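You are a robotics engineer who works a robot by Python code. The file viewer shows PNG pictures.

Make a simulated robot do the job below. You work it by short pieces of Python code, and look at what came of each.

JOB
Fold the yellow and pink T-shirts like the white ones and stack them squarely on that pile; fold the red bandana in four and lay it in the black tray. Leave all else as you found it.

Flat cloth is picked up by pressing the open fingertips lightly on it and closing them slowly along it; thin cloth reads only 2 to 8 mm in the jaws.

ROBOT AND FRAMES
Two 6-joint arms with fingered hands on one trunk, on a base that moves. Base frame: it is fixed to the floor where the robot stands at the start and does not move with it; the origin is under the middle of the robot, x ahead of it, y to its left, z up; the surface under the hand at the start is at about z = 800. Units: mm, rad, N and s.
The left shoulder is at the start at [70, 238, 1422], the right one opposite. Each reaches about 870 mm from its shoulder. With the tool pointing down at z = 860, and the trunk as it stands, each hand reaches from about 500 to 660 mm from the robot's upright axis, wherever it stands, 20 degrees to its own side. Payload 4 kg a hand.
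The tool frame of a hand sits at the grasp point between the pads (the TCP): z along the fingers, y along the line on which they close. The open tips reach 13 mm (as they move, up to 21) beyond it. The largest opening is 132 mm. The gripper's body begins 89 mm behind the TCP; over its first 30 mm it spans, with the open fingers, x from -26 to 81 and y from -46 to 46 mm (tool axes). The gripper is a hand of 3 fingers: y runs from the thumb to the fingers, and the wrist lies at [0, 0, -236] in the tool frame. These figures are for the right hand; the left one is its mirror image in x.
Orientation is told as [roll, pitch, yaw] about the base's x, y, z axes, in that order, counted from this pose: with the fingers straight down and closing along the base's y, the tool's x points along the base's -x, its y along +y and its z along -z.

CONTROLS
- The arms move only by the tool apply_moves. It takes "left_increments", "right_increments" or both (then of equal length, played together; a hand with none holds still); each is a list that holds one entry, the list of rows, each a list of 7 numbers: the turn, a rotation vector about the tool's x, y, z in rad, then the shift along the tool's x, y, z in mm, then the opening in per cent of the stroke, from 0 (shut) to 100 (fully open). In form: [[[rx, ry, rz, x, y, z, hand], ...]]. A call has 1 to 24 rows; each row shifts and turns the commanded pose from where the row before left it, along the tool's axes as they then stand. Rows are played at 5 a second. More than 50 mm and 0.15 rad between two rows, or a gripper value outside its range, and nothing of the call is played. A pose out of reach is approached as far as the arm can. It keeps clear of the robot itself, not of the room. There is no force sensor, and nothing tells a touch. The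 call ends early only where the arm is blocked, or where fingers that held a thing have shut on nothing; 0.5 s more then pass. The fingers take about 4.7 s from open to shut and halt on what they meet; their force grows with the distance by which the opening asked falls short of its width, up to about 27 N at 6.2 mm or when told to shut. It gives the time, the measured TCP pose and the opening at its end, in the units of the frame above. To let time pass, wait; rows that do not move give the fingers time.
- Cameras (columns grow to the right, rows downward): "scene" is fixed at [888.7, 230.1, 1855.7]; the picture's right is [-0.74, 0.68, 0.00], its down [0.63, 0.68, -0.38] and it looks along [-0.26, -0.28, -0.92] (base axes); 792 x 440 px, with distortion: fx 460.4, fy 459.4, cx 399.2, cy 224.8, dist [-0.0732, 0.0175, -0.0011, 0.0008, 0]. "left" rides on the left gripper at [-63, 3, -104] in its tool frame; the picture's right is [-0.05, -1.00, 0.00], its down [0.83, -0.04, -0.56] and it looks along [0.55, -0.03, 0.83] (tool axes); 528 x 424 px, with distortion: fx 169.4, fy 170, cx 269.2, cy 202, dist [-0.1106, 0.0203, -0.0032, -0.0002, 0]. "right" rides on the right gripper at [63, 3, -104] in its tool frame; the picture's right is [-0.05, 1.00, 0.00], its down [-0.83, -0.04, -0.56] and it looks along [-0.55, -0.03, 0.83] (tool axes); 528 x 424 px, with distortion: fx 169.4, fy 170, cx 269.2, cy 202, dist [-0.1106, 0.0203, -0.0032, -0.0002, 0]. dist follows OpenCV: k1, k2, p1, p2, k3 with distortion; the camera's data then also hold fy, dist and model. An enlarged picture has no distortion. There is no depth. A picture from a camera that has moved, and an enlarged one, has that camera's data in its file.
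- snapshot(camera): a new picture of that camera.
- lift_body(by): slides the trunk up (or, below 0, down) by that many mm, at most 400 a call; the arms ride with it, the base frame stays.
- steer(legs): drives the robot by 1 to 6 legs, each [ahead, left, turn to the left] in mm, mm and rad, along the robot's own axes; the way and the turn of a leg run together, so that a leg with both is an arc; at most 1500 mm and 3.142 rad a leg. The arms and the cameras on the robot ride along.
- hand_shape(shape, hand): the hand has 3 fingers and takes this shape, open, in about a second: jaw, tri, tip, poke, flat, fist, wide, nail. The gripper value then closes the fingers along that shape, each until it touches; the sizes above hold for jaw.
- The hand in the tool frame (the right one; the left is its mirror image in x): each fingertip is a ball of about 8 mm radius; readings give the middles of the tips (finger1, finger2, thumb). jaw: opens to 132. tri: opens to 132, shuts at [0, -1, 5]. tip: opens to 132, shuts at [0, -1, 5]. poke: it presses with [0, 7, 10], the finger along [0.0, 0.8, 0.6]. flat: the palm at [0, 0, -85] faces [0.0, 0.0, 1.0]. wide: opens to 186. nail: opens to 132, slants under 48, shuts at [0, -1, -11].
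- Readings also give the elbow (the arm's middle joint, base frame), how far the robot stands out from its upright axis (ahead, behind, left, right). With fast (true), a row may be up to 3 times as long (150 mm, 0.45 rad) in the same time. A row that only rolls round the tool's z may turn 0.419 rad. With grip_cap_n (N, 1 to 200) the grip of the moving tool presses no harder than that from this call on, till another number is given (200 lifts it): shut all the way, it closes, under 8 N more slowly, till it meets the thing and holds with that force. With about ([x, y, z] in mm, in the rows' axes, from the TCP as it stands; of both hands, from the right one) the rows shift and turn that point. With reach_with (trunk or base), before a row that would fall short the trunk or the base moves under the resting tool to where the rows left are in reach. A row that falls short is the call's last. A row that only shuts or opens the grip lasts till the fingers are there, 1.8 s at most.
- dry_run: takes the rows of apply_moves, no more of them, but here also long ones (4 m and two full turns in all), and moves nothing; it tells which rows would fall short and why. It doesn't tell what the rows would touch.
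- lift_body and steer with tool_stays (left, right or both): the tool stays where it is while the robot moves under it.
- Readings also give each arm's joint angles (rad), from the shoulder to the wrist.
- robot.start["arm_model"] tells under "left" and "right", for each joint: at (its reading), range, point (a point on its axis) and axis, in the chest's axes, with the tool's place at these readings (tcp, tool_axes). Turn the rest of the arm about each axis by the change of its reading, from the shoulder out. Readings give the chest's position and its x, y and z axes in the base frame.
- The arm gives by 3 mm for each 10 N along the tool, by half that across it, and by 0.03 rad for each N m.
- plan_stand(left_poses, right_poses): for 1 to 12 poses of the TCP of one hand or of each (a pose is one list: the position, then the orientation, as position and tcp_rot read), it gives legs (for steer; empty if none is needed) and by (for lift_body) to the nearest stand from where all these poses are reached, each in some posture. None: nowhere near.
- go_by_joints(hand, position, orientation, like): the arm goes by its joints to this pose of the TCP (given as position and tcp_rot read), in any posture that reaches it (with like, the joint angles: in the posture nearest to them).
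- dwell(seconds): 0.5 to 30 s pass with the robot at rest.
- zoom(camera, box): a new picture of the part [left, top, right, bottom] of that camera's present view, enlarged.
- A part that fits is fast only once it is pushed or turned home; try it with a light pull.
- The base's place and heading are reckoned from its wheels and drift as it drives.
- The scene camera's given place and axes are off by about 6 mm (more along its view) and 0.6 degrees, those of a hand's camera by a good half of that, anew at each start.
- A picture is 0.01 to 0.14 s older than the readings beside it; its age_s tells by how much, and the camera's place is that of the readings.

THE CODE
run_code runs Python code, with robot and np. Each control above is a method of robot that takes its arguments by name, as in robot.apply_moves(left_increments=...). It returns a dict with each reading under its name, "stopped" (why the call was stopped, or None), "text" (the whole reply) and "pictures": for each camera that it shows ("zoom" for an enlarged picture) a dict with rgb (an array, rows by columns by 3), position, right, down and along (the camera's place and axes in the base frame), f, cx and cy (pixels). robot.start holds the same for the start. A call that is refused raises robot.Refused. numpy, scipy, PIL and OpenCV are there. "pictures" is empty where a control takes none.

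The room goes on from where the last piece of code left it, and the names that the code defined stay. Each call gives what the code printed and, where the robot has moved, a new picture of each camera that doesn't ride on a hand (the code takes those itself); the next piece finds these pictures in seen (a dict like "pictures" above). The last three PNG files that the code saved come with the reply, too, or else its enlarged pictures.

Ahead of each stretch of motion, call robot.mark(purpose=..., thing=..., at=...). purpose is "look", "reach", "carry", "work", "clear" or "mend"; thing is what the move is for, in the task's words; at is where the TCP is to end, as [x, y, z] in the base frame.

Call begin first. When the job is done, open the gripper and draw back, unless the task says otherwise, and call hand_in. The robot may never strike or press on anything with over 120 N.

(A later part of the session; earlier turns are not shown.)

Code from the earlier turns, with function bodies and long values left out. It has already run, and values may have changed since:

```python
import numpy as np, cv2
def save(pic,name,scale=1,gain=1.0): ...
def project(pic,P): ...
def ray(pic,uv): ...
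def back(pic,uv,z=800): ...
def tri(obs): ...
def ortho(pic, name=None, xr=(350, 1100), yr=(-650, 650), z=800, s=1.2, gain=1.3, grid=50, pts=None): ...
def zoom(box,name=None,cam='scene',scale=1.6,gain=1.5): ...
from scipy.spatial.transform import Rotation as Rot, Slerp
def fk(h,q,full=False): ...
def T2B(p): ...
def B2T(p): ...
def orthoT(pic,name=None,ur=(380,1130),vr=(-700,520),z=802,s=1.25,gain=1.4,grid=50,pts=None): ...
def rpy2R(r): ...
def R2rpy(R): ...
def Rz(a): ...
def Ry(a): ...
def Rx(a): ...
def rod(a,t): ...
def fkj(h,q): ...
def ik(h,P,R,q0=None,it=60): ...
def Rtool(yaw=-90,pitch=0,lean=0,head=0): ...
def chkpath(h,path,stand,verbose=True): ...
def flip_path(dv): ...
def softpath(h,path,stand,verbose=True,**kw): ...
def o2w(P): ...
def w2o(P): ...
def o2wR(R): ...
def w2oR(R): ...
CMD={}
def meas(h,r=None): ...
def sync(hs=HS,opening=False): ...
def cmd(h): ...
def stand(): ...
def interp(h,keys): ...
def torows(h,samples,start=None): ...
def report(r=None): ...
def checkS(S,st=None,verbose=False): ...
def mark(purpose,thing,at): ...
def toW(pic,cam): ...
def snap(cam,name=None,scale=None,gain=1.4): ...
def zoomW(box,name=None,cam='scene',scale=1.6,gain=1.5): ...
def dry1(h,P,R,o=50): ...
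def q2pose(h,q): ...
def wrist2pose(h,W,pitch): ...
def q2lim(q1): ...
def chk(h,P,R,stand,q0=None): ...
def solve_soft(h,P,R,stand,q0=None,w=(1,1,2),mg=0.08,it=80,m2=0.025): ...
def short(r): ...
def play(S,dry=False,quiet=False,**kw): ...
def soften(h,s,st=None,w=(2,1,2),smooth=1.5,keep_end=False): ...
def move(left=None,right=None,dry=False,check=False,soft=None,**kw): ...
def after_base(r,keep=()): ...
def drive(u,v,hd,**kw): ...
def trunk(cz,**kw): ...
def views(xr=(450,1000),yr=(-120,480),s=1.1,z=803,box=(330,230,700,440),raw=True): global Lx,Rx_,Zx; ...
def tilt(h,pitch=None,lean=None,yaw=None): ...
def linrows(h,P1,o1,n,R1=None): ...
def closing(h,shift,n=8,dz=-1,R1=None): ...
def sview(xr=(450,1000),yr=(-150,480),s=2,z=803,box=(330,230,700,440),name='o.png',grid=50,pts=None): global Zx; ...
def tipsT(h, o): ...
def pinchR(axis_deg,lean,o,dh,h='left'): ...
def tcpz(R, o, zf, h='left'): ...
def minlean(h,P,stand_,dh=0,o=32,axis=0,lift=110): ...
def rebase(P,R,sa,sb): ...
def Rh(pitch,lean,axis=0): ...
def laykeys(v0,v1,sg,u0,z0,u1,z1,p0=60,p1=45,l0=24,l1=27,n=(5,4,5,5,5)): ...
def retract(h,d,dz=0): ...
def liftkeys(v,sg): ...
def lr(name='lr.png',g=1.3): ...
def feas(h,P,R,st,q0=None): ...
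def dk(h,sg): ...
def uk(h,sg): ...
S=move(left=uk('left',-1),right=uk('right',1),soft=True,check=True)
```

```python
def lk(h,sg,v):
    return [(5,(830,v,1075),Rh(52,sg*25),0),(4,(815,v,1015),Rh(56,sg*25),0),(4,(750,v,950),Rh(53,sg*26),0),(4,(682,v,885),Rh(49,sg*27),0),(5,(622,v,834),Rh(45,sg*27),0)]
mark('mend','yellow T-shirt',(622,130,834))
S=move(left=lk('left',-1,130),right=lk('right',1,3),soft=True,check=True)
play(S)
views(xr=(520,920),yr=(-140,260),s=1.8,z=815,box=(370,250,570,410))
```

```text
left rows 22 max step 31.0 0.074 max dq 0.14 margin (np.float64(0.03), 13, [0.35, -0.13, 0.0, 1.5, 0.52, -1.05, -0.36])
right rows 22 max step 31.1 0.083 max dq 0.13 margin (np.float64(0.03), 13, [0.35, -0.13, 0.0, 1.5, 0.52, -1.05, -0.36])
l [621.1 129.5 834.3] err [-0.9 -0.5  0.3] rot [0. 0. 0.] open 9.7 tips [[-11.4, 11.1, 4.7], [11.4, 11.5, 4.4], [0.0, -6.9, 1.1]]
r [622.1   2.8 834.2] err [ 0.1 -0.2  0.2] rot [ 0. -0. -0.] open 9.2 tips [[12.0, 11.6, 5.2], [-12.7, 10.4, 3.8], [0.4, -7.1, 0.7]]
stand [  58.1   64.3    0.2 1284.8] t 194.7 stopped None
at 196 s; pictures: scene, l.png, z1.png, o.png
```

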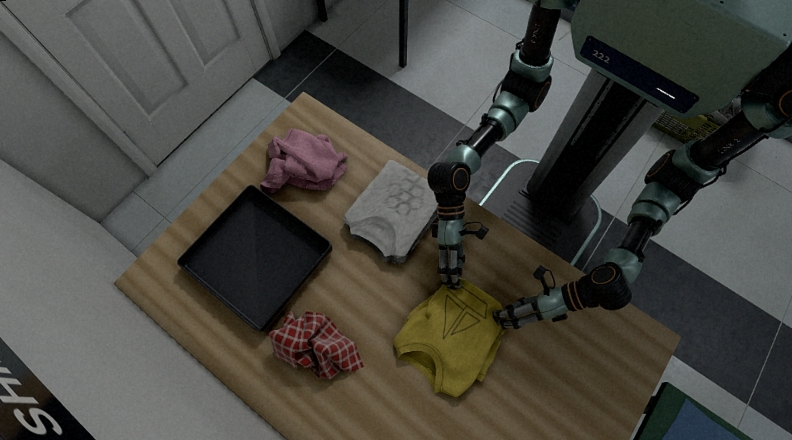

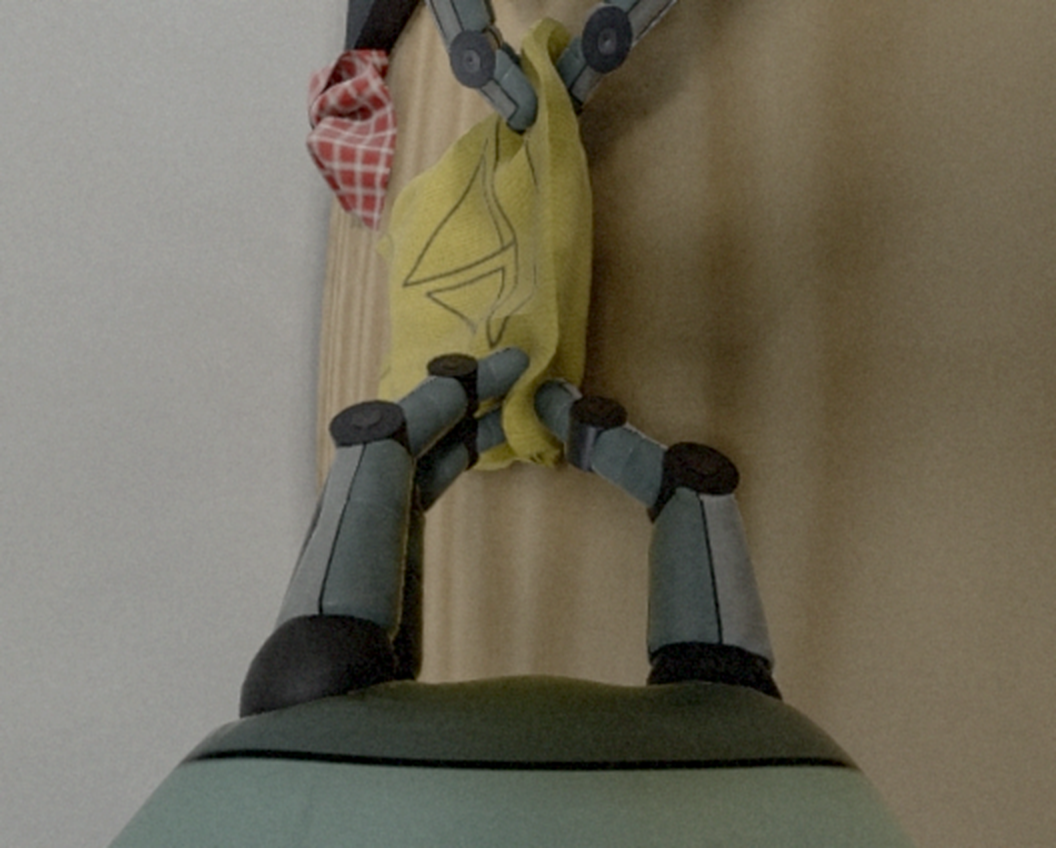

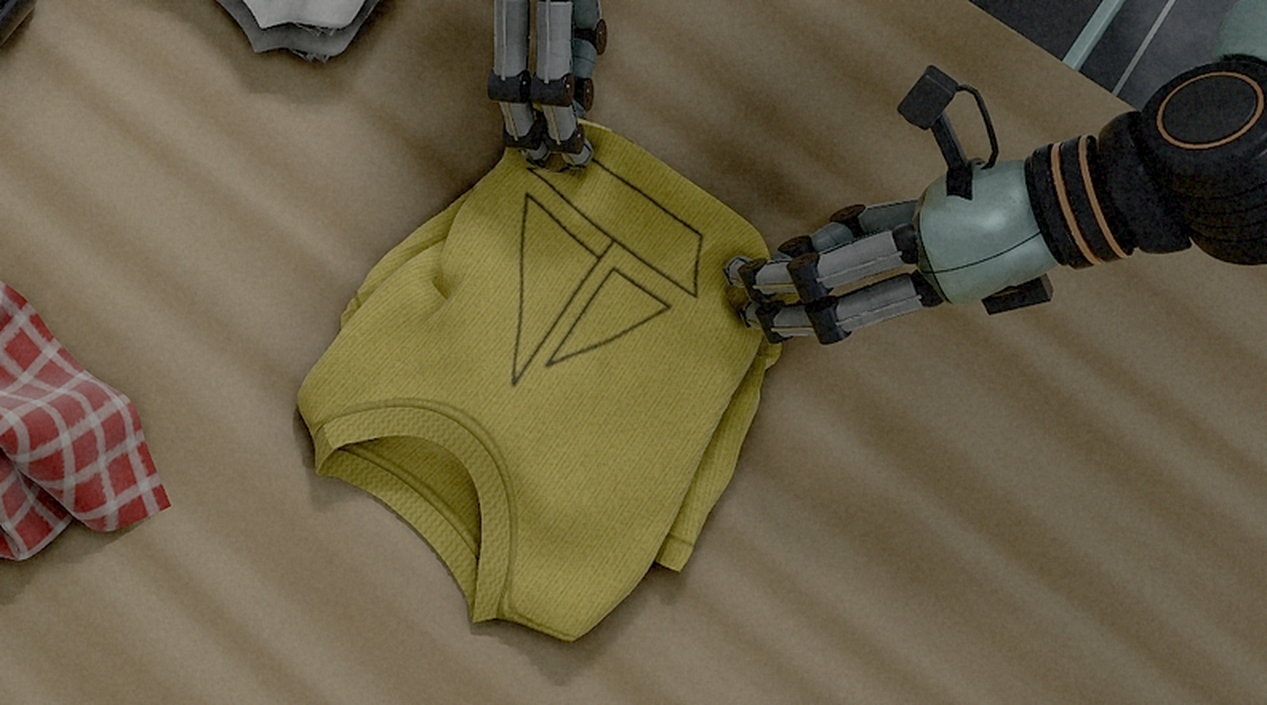

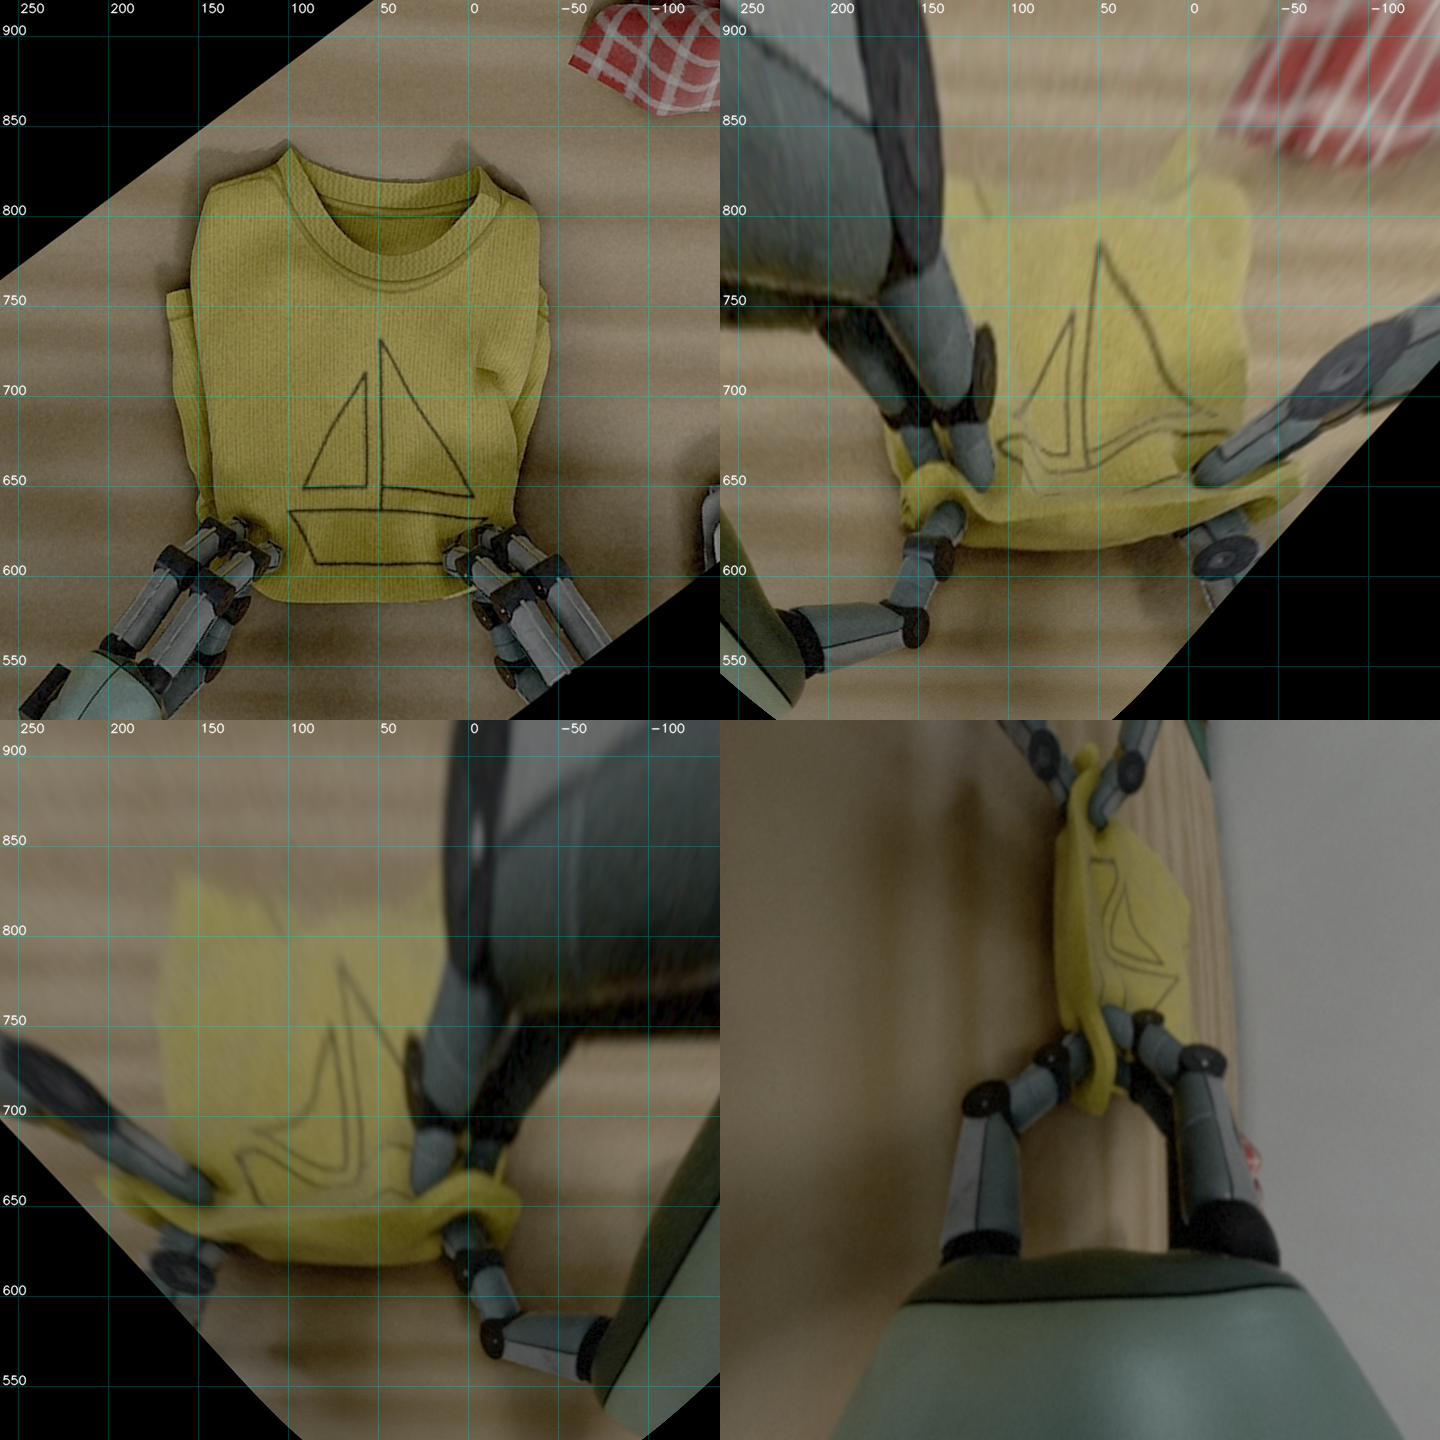

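```python
RL,pl=pinchR(0,-28,44,8,'left'); RR,pr=pinchR(0,28,44,8,'right')
o=44/1.32
mark('mend','yellow T-shirt',(598,134,862))
S=move(left=[(5,(614,131,838),Rh(42,-27),26),(4,(588,136,852),Rh(28,-28),o),(3,(596,132,868),RL,o)],
       right=[(5,(614,2,838),Rh(42,27),26),(4,(588,-3,852),Rh(28,28),o),(3,(596,1,868),RR,o)],soft=True,check=True)
play(S)
views(xr=(520,920),yr=(-140,260),s=1.8,z=815,box=(370,250,570,410))
```

```text
left rows 12 max step 9.6 0.097 max dq 0.1 margin (np.float64(0.02), 4, [0.03, -0.14, 0.0, 1.69, 0.54, -1.1, -0.37])
right rows 12 max step 9.6 0.097 max dq 0.1 margin (np.float64(0.02), 4, [0.03, -0.14, 0.0, 1.68, 0.55, -1.1, -0.37])
l [596.2 131.8 868.4] err [ 0.2 -0.2  0.4] rot [-0. -0.  0.] open 43.2 tips [[-11.4, 30.2, 5.7], [11.2, 30.2, 5.3], [-0.3, -31.4, 3.8]]
r [596.6   0.4 867.2] err [ 0.6 -0.6 -0.8] rot [ 0.  0. -0.] open 42.9 tips [[11.4, 29.8, 5.5], [-11.6, 29.5, 5.9], [0.0, -30.6, 3.6]]
stand [  58.1   64.3    0.2 1284.8] t 199.4 stopped None
at 199 s; pictures: scene, l.png, z1.png, o.png
```

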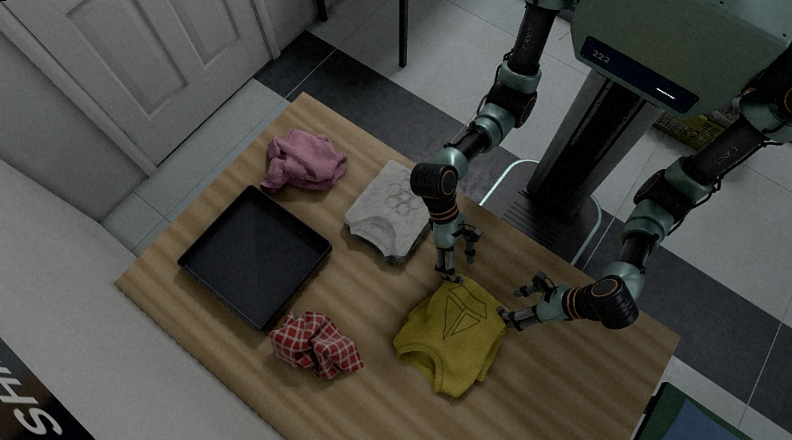

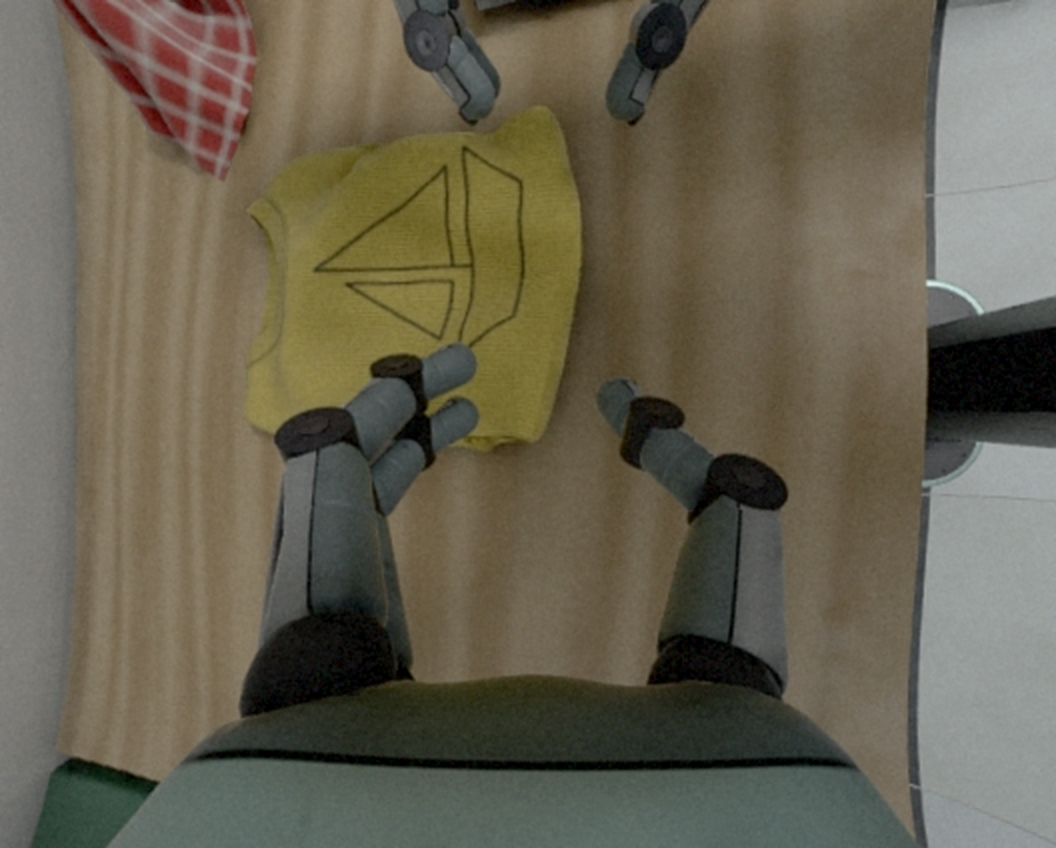

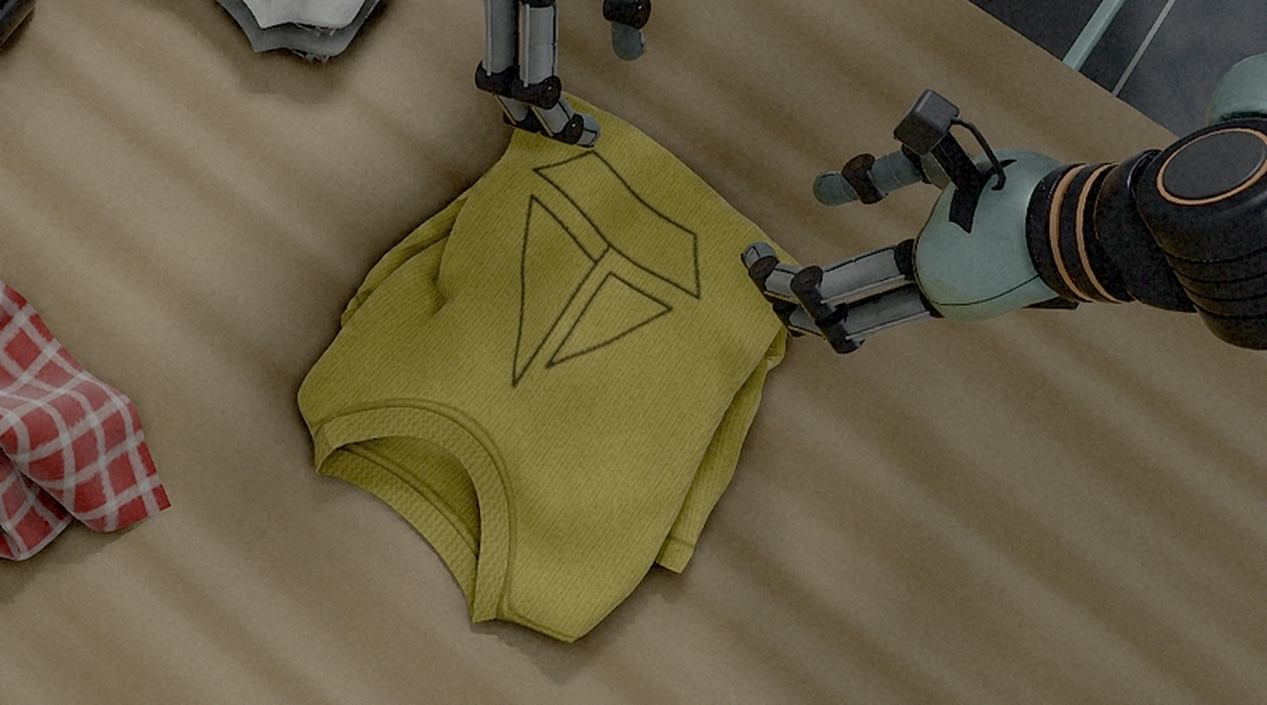

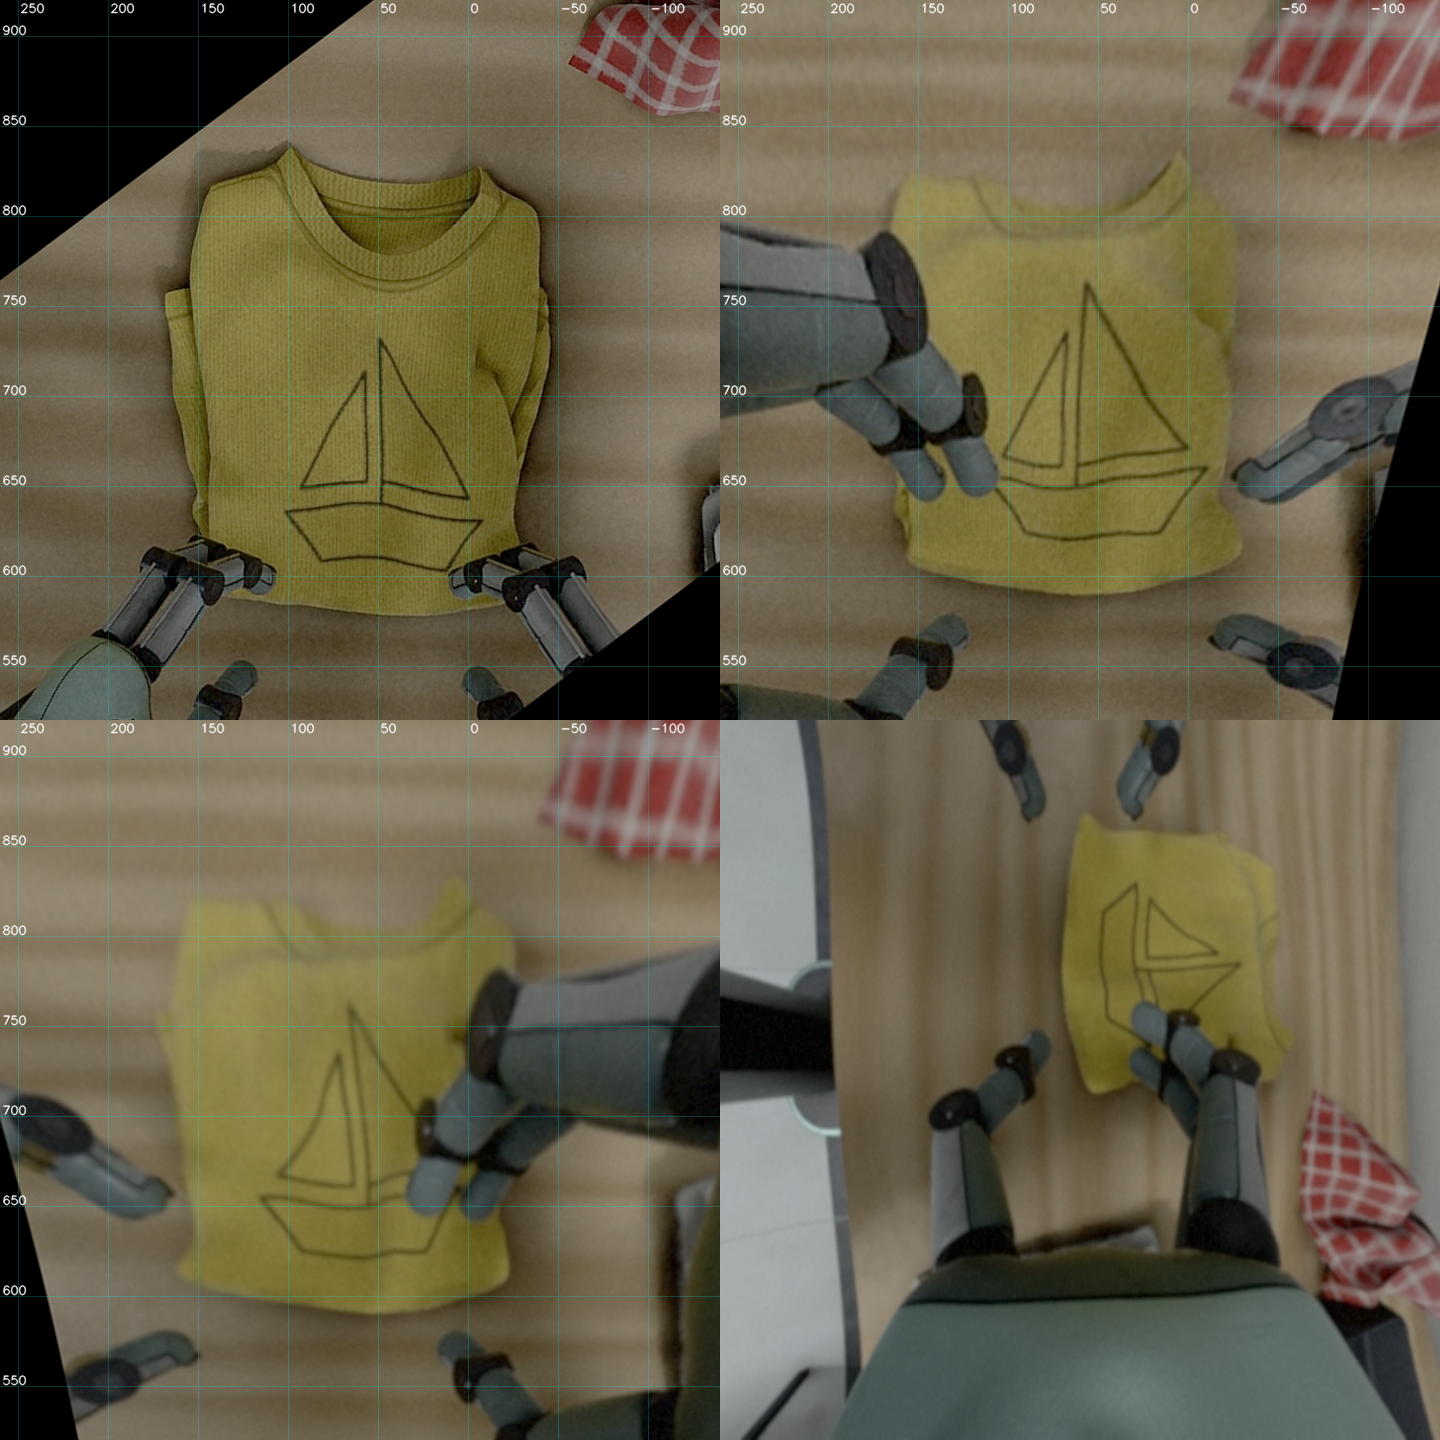

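```python
RL,pl=pinchR(0,-29,28,0,'left'); RR,pr=pinchR(0,29,28,0,'right')
zl=tcpz(RL,28,811,'left'); zr=tcpz(RR,28,811,'right')
PL=np.array([631,127,zl]); PR=np.array([628,5,zr])
print(pl,zl); print(PL+tipsT('left',28)@RL.T); print(PR+tipsT('right',28)@RR.T)
o=28/1.32
mark('reach','yellow T-shirt',PL)
S=move(left=[(4,PL+[-4,2,28],RL,o),(4,PL,RL,o)],right=[(4,PR+[-4,-2,28],RR,o),(4,PR,RR,o)],soft=True,check=True)
for h in S: print(np.degrees(Rot.from_matrix(S[h][-1][1].T@(RL if h=='left' else RR)).as_rotvec()))
play(S)
views(xr=(520,920),yr=(-140,260),s=1.8,z=815,box=(400,250,540,370))
```

```text
9.022634432407644 825.6695904537269
[[654.54 135.02 819.  ]
 [652.71 114.03 830.49]
 [609.07 125.25 819.  ]]
[[649.71  17.97 830.49]
 [651.54  -3.02 819.  ]
 [606.07   6.75 819.  ]]
left rows 8 max step 10.5 0.035 max dq 0.07 margin (np.float64(0.03), 1, [0.35, -0.13, 0.0, 1.51, 0.43, -1.65, 0.05])
right rows 8 max step 9.6 0.036 max dq 0.07 margin (np.float64(0.03), 1, [0.34, -0.13, 0.0, 1.52, 0.44, -1.65, 0.06])
[-0.08  0.61 -0.  ]
[-0.17 -1.29  0.  ]
l [631.1 127.3 826.2] err [0.1 0.3 0.5] rot [-0. -0. -0.] open 28.6 tips [[-11.9, 21.6, 5.4], [12.2, 22.5, 5.3], [-0.2, -22.4, 3.5]]
r [628.7   4.5 825.5] err [ 0.7 -0.5 -0.2] rot [ 0. -0.  0.] open 27.3 tips [[11.8, 21.2, 4.6], [-12.4, 21.2, 4.5], [0.7, -22.0, 4.1]]
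stand [  58.1   64.3    0.2 1284.9] t 201.5 stopped None
at 201 s; pictures: scene, l.png, z1.png, o.png
```

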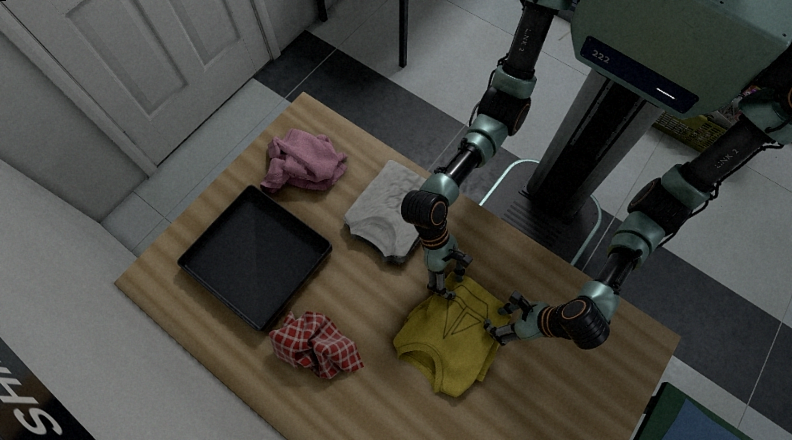

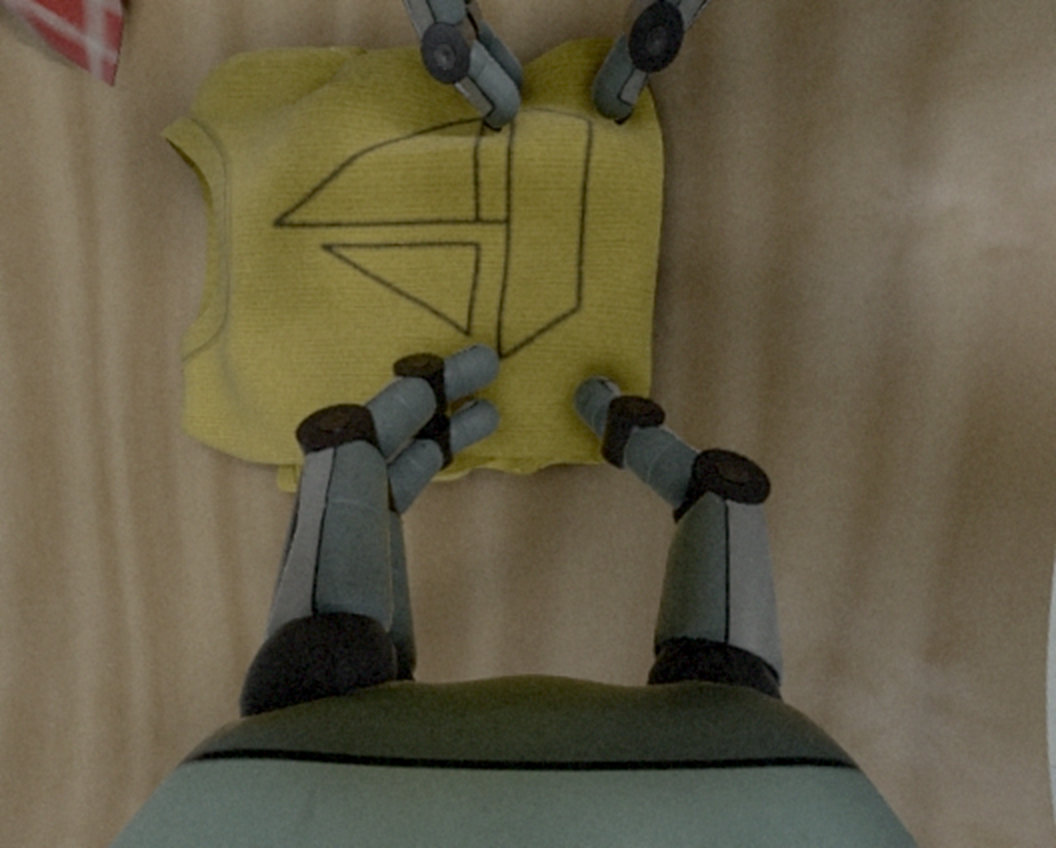

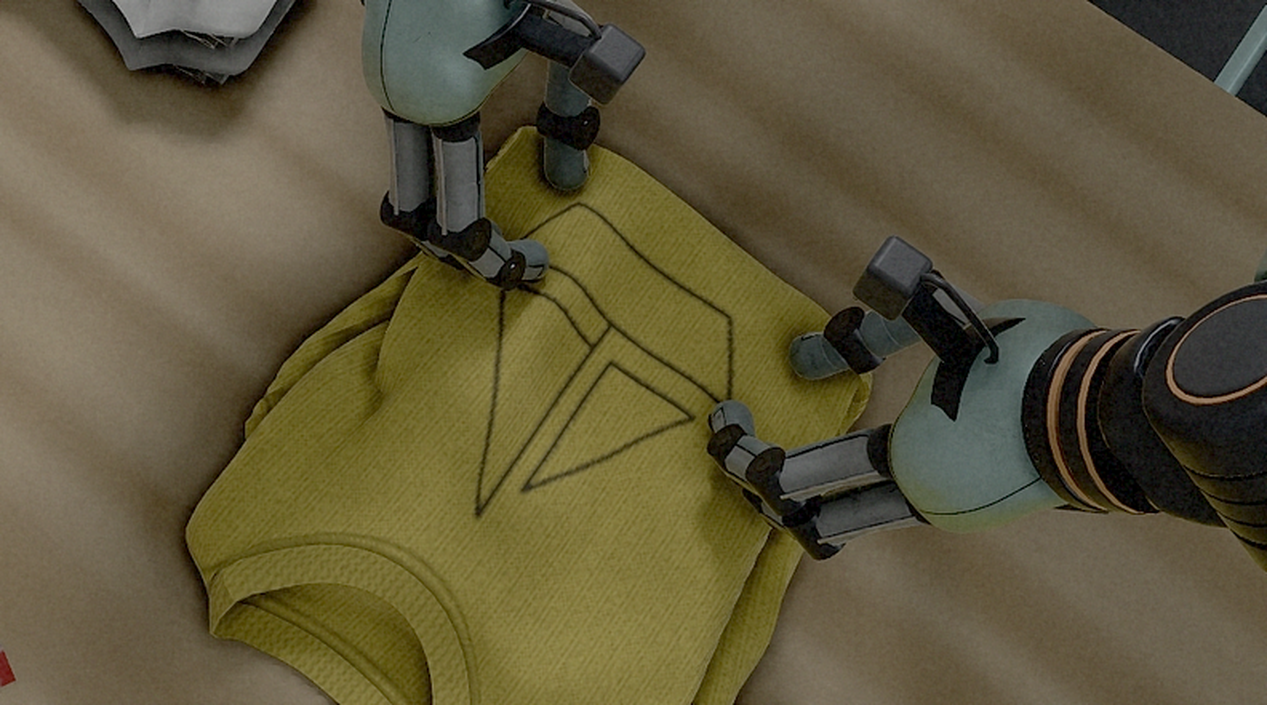

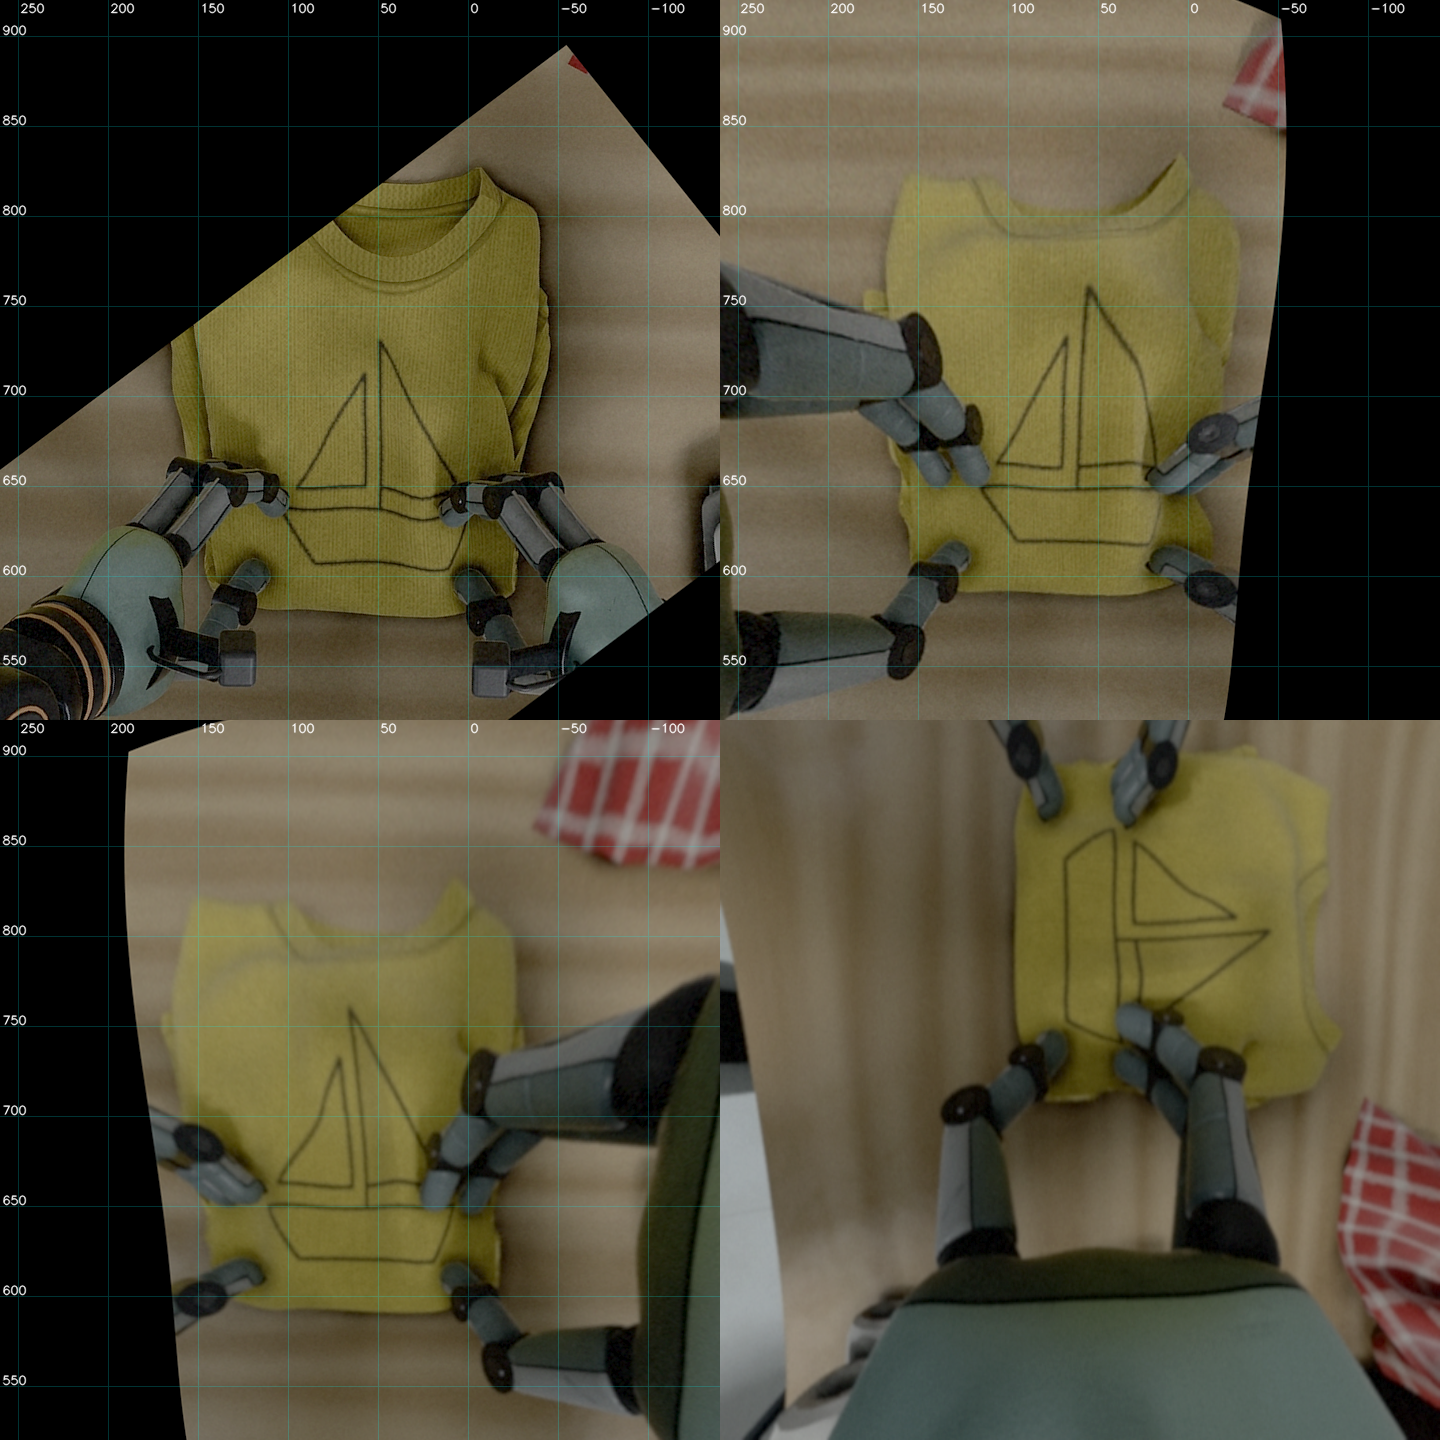

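```python
mark('work','yellow T-shirt',cmd('left')[0]+[0,0,-3])
S={}
for h in ('left','right'):
    P,R=cmd(h); o0=CMD[h][2]
    S[h]=[(P+[0,0,-2],R,o0)]+[(P+[0,0,-2-1.0*t],R,o0*(1-t)) for t in np.arange(1,8)/7]
    S[h]+= [S[h][-1]]*2
checkS(S); play(S)
views(xr=(520,920),yr=(-140,260),s=1.8,z=815,box=(390,250,550,390))
```

```text
left rows 10 max step 2.0 0.0 max dq 0.0 margin (np.float64(0.04), 9, [0.42, -0.14, 0.0, 1.3, 0.38, -1.55, 0.03])
right rows 10 max step 2.0 0.0 max dq 0.0 margin (np.float64(0.04), 9, [0.4, -0.14, 0.0, 1.31, 0.4, -1.55, 0.03])
l [631.3 127.4 823.6] err [0.3 0.4 0.9] rot [-0. -0. -0.] open 4.3 tips [[-11.5, 4.3, 2.8], [12.0, 8.1, 2.9], [-0.6, -4.0, 0.8]]
r [628.6   3.9 823.8] err [ 0.6 -1.1  1.1] rot [ 0. -0.  0.] open 3.0 tips [[12.4, -1.3, 0.2], [-11.9, 6.9, 4.0], [0.2, -2.9, 0.0]]
stand [  58.1   64.3    0.2 1284.9] t 204.4 stopped None
at 204 s; pictures: scene, l.png, z1.png, o.png
```

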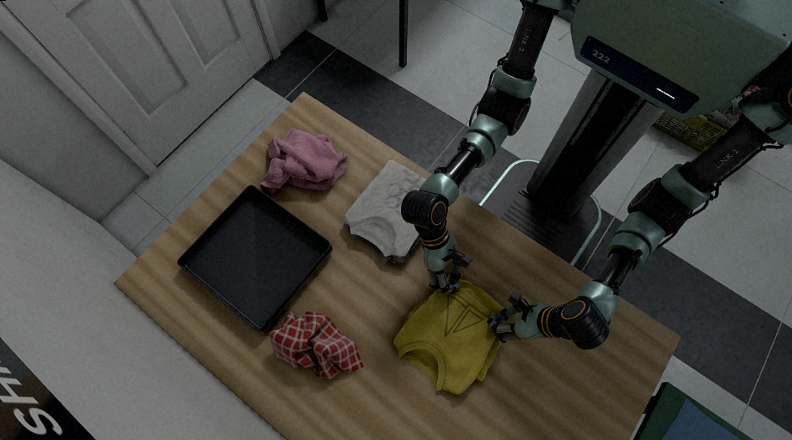

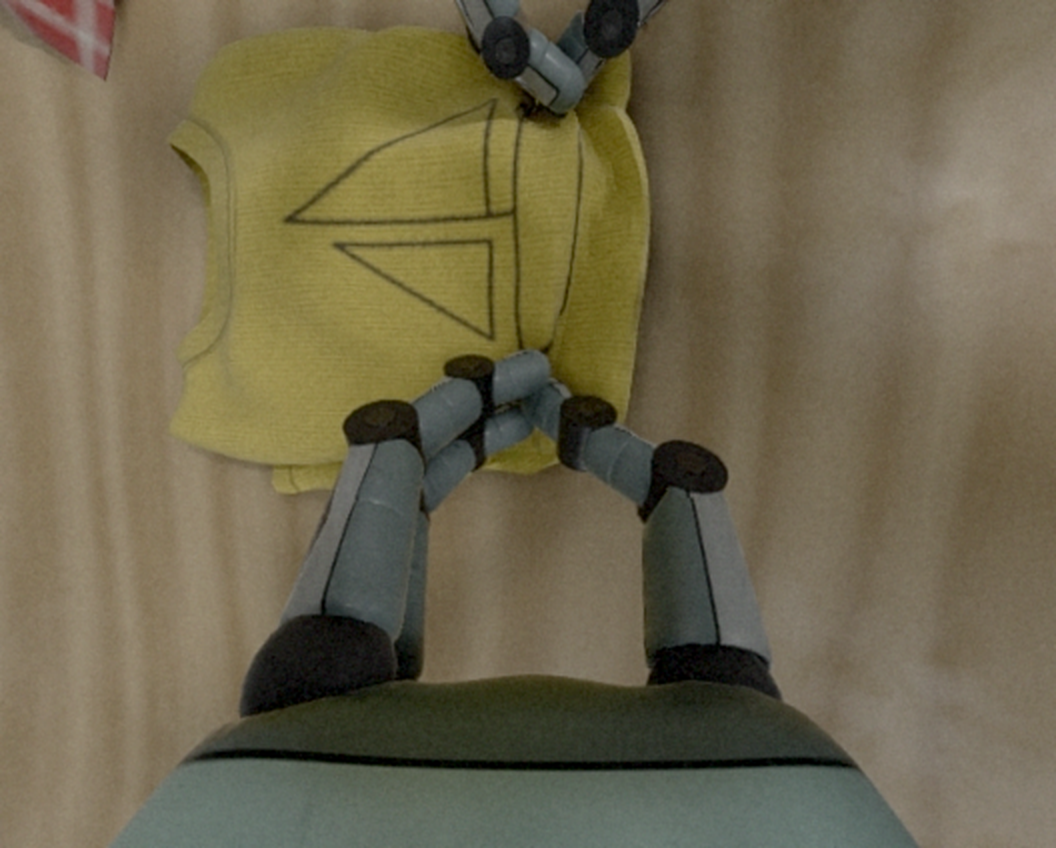

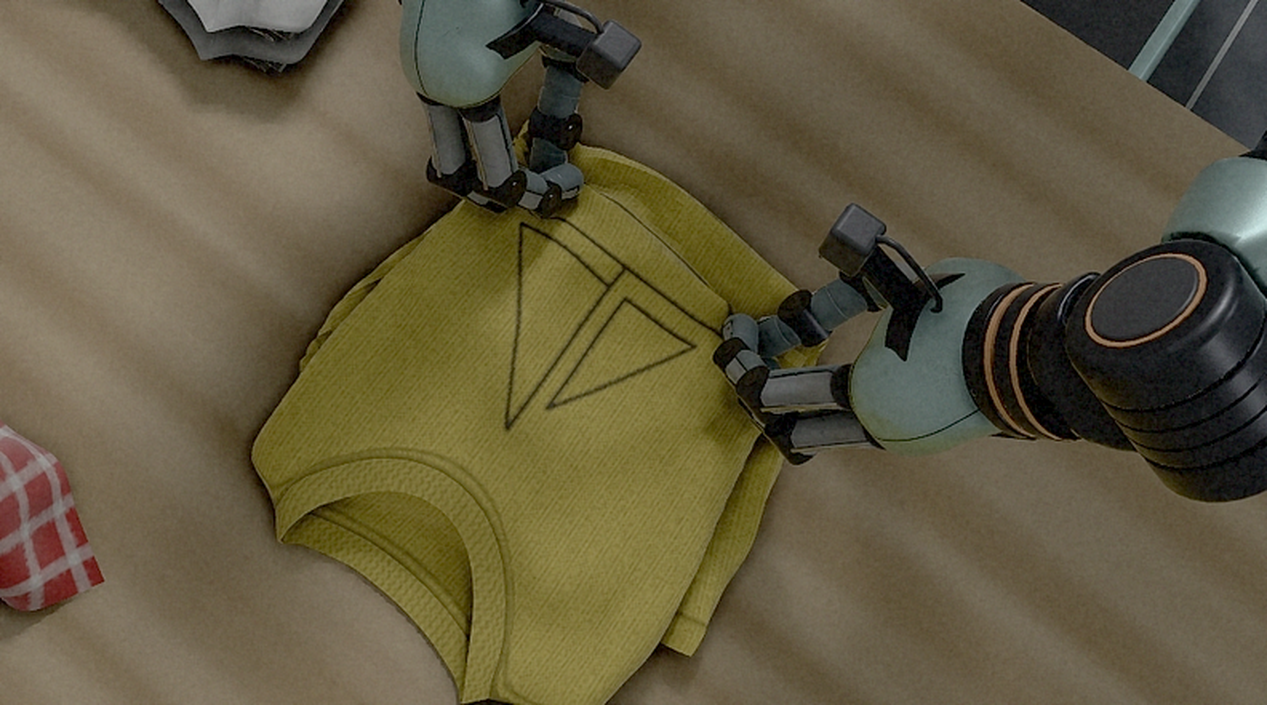

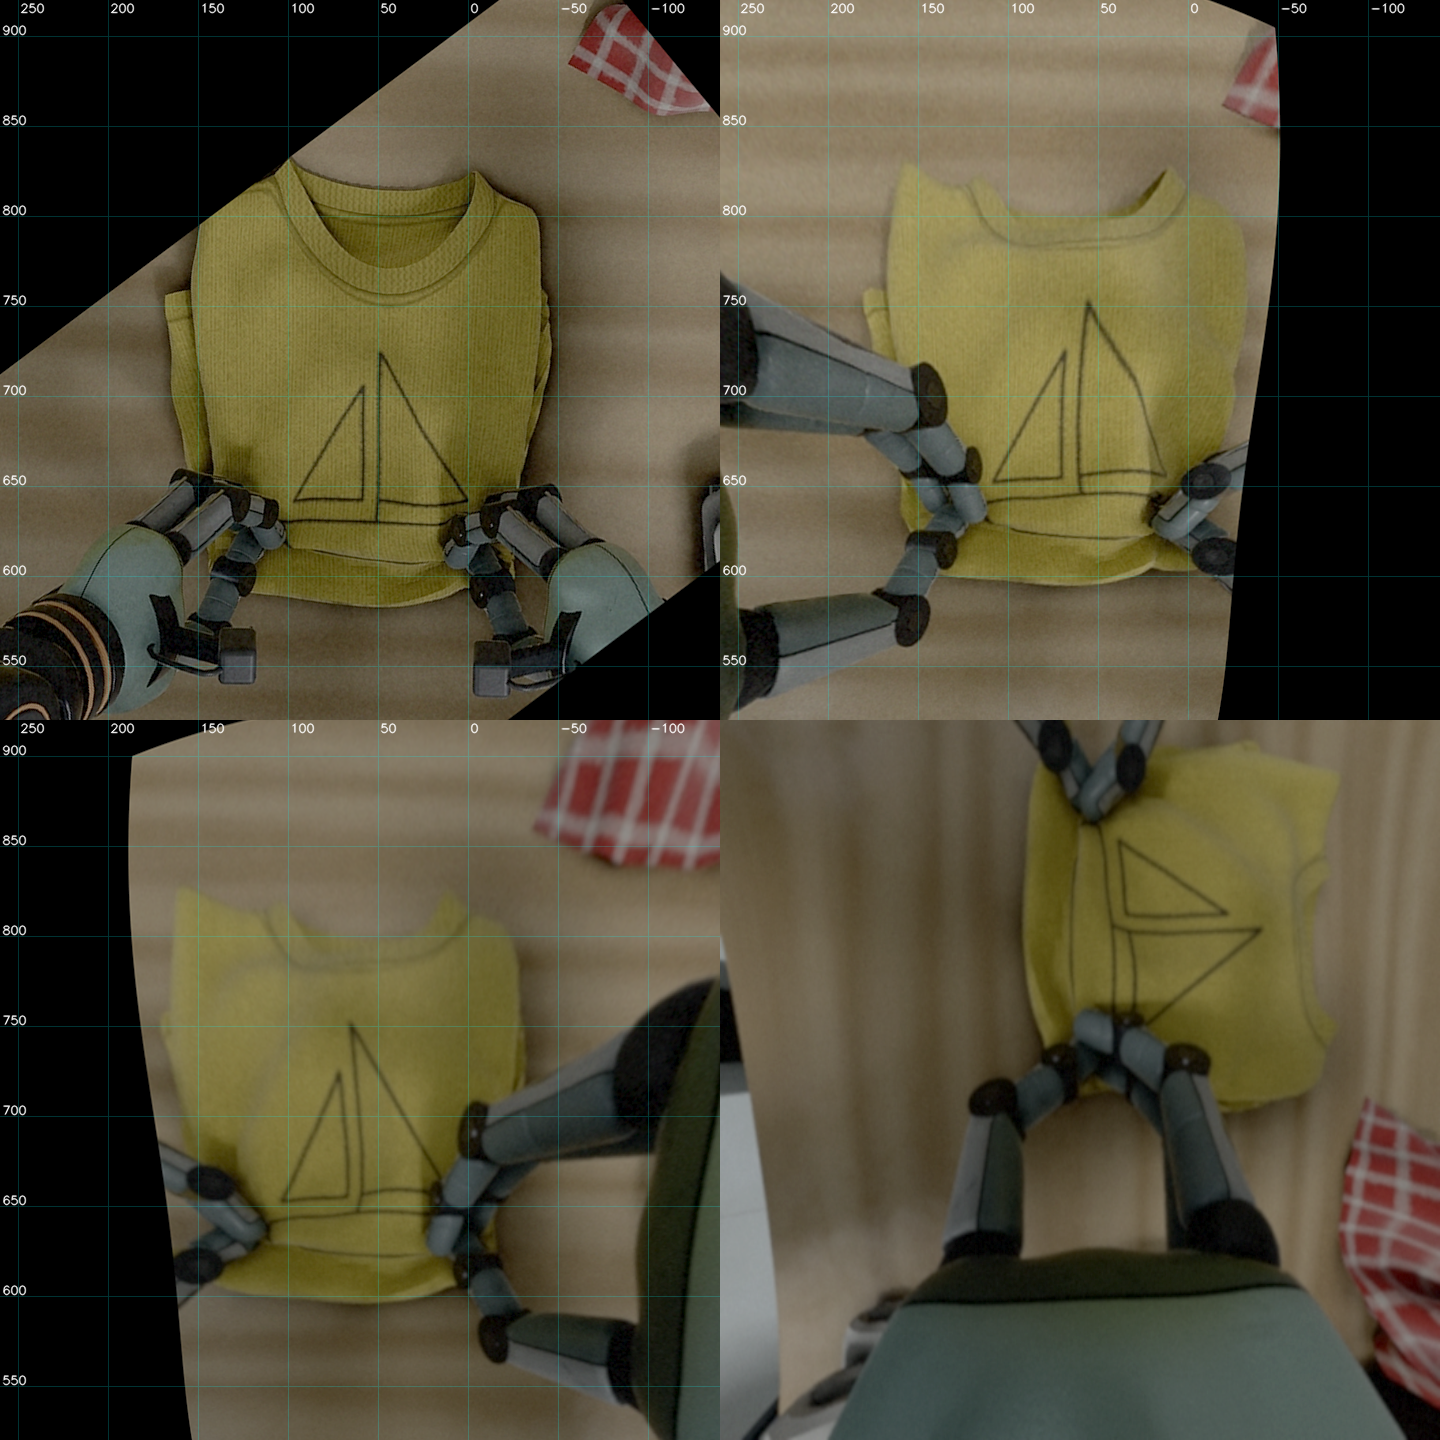

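```python
mark('carry','yellow T-shirt',(640,127,868))
S=move(left=[(6,(638,127,868),Rh(12,-29),0)],right=[(6,(636,5,868),Rh(12,29),0)],soft=True,check=True)
play(S)
Lx=snap('left');Rx_=snap('right');Zx=zoomW((390,250,550,390),'z1.png')
zl=zoomW((200,0,400,250),'zl.png','left'); zr=zoomW((140,0,340,250),'zr.png','right')
```

```text
left rows 6 max step 9.9 0.011 max dq 0.03 margin (np.float64(0.03), 2, [0.42, -0.14, 0.0, 1.36, 0.39, -1.59, 0.04])
right rows 6 max step 10.0 0.011 max dq 0.03 margin (np.float64(0.03), 2, [0.41, -0.14, 0.0, 1.38, 0.4, -1.59, 0.04])
l [638.3 127.6 867.7] err [ 0.3  0.6 -0.3] rot [0. 0. 0.] open 4.1 tips [[-11.5, 4.3, 2.8], [12.3, 7.6, 3.9], [0.5, -2.7, 1.0]]
r [636.3   3.9 868.4] err [ 0.3 -1.1  0.4] rot [ 0. -0. -0.] open 1.6 tips [[12.4, -1.3, 0.2], [-11.9, 7.2, 3.7], [-0.1, -1.8, -0.7]]
stand [  58.1   64.3    0.2 1284.8] t 206.6 stopped None
at 208 s; pictures: scene, z1.png, zl.png, zr.png
```

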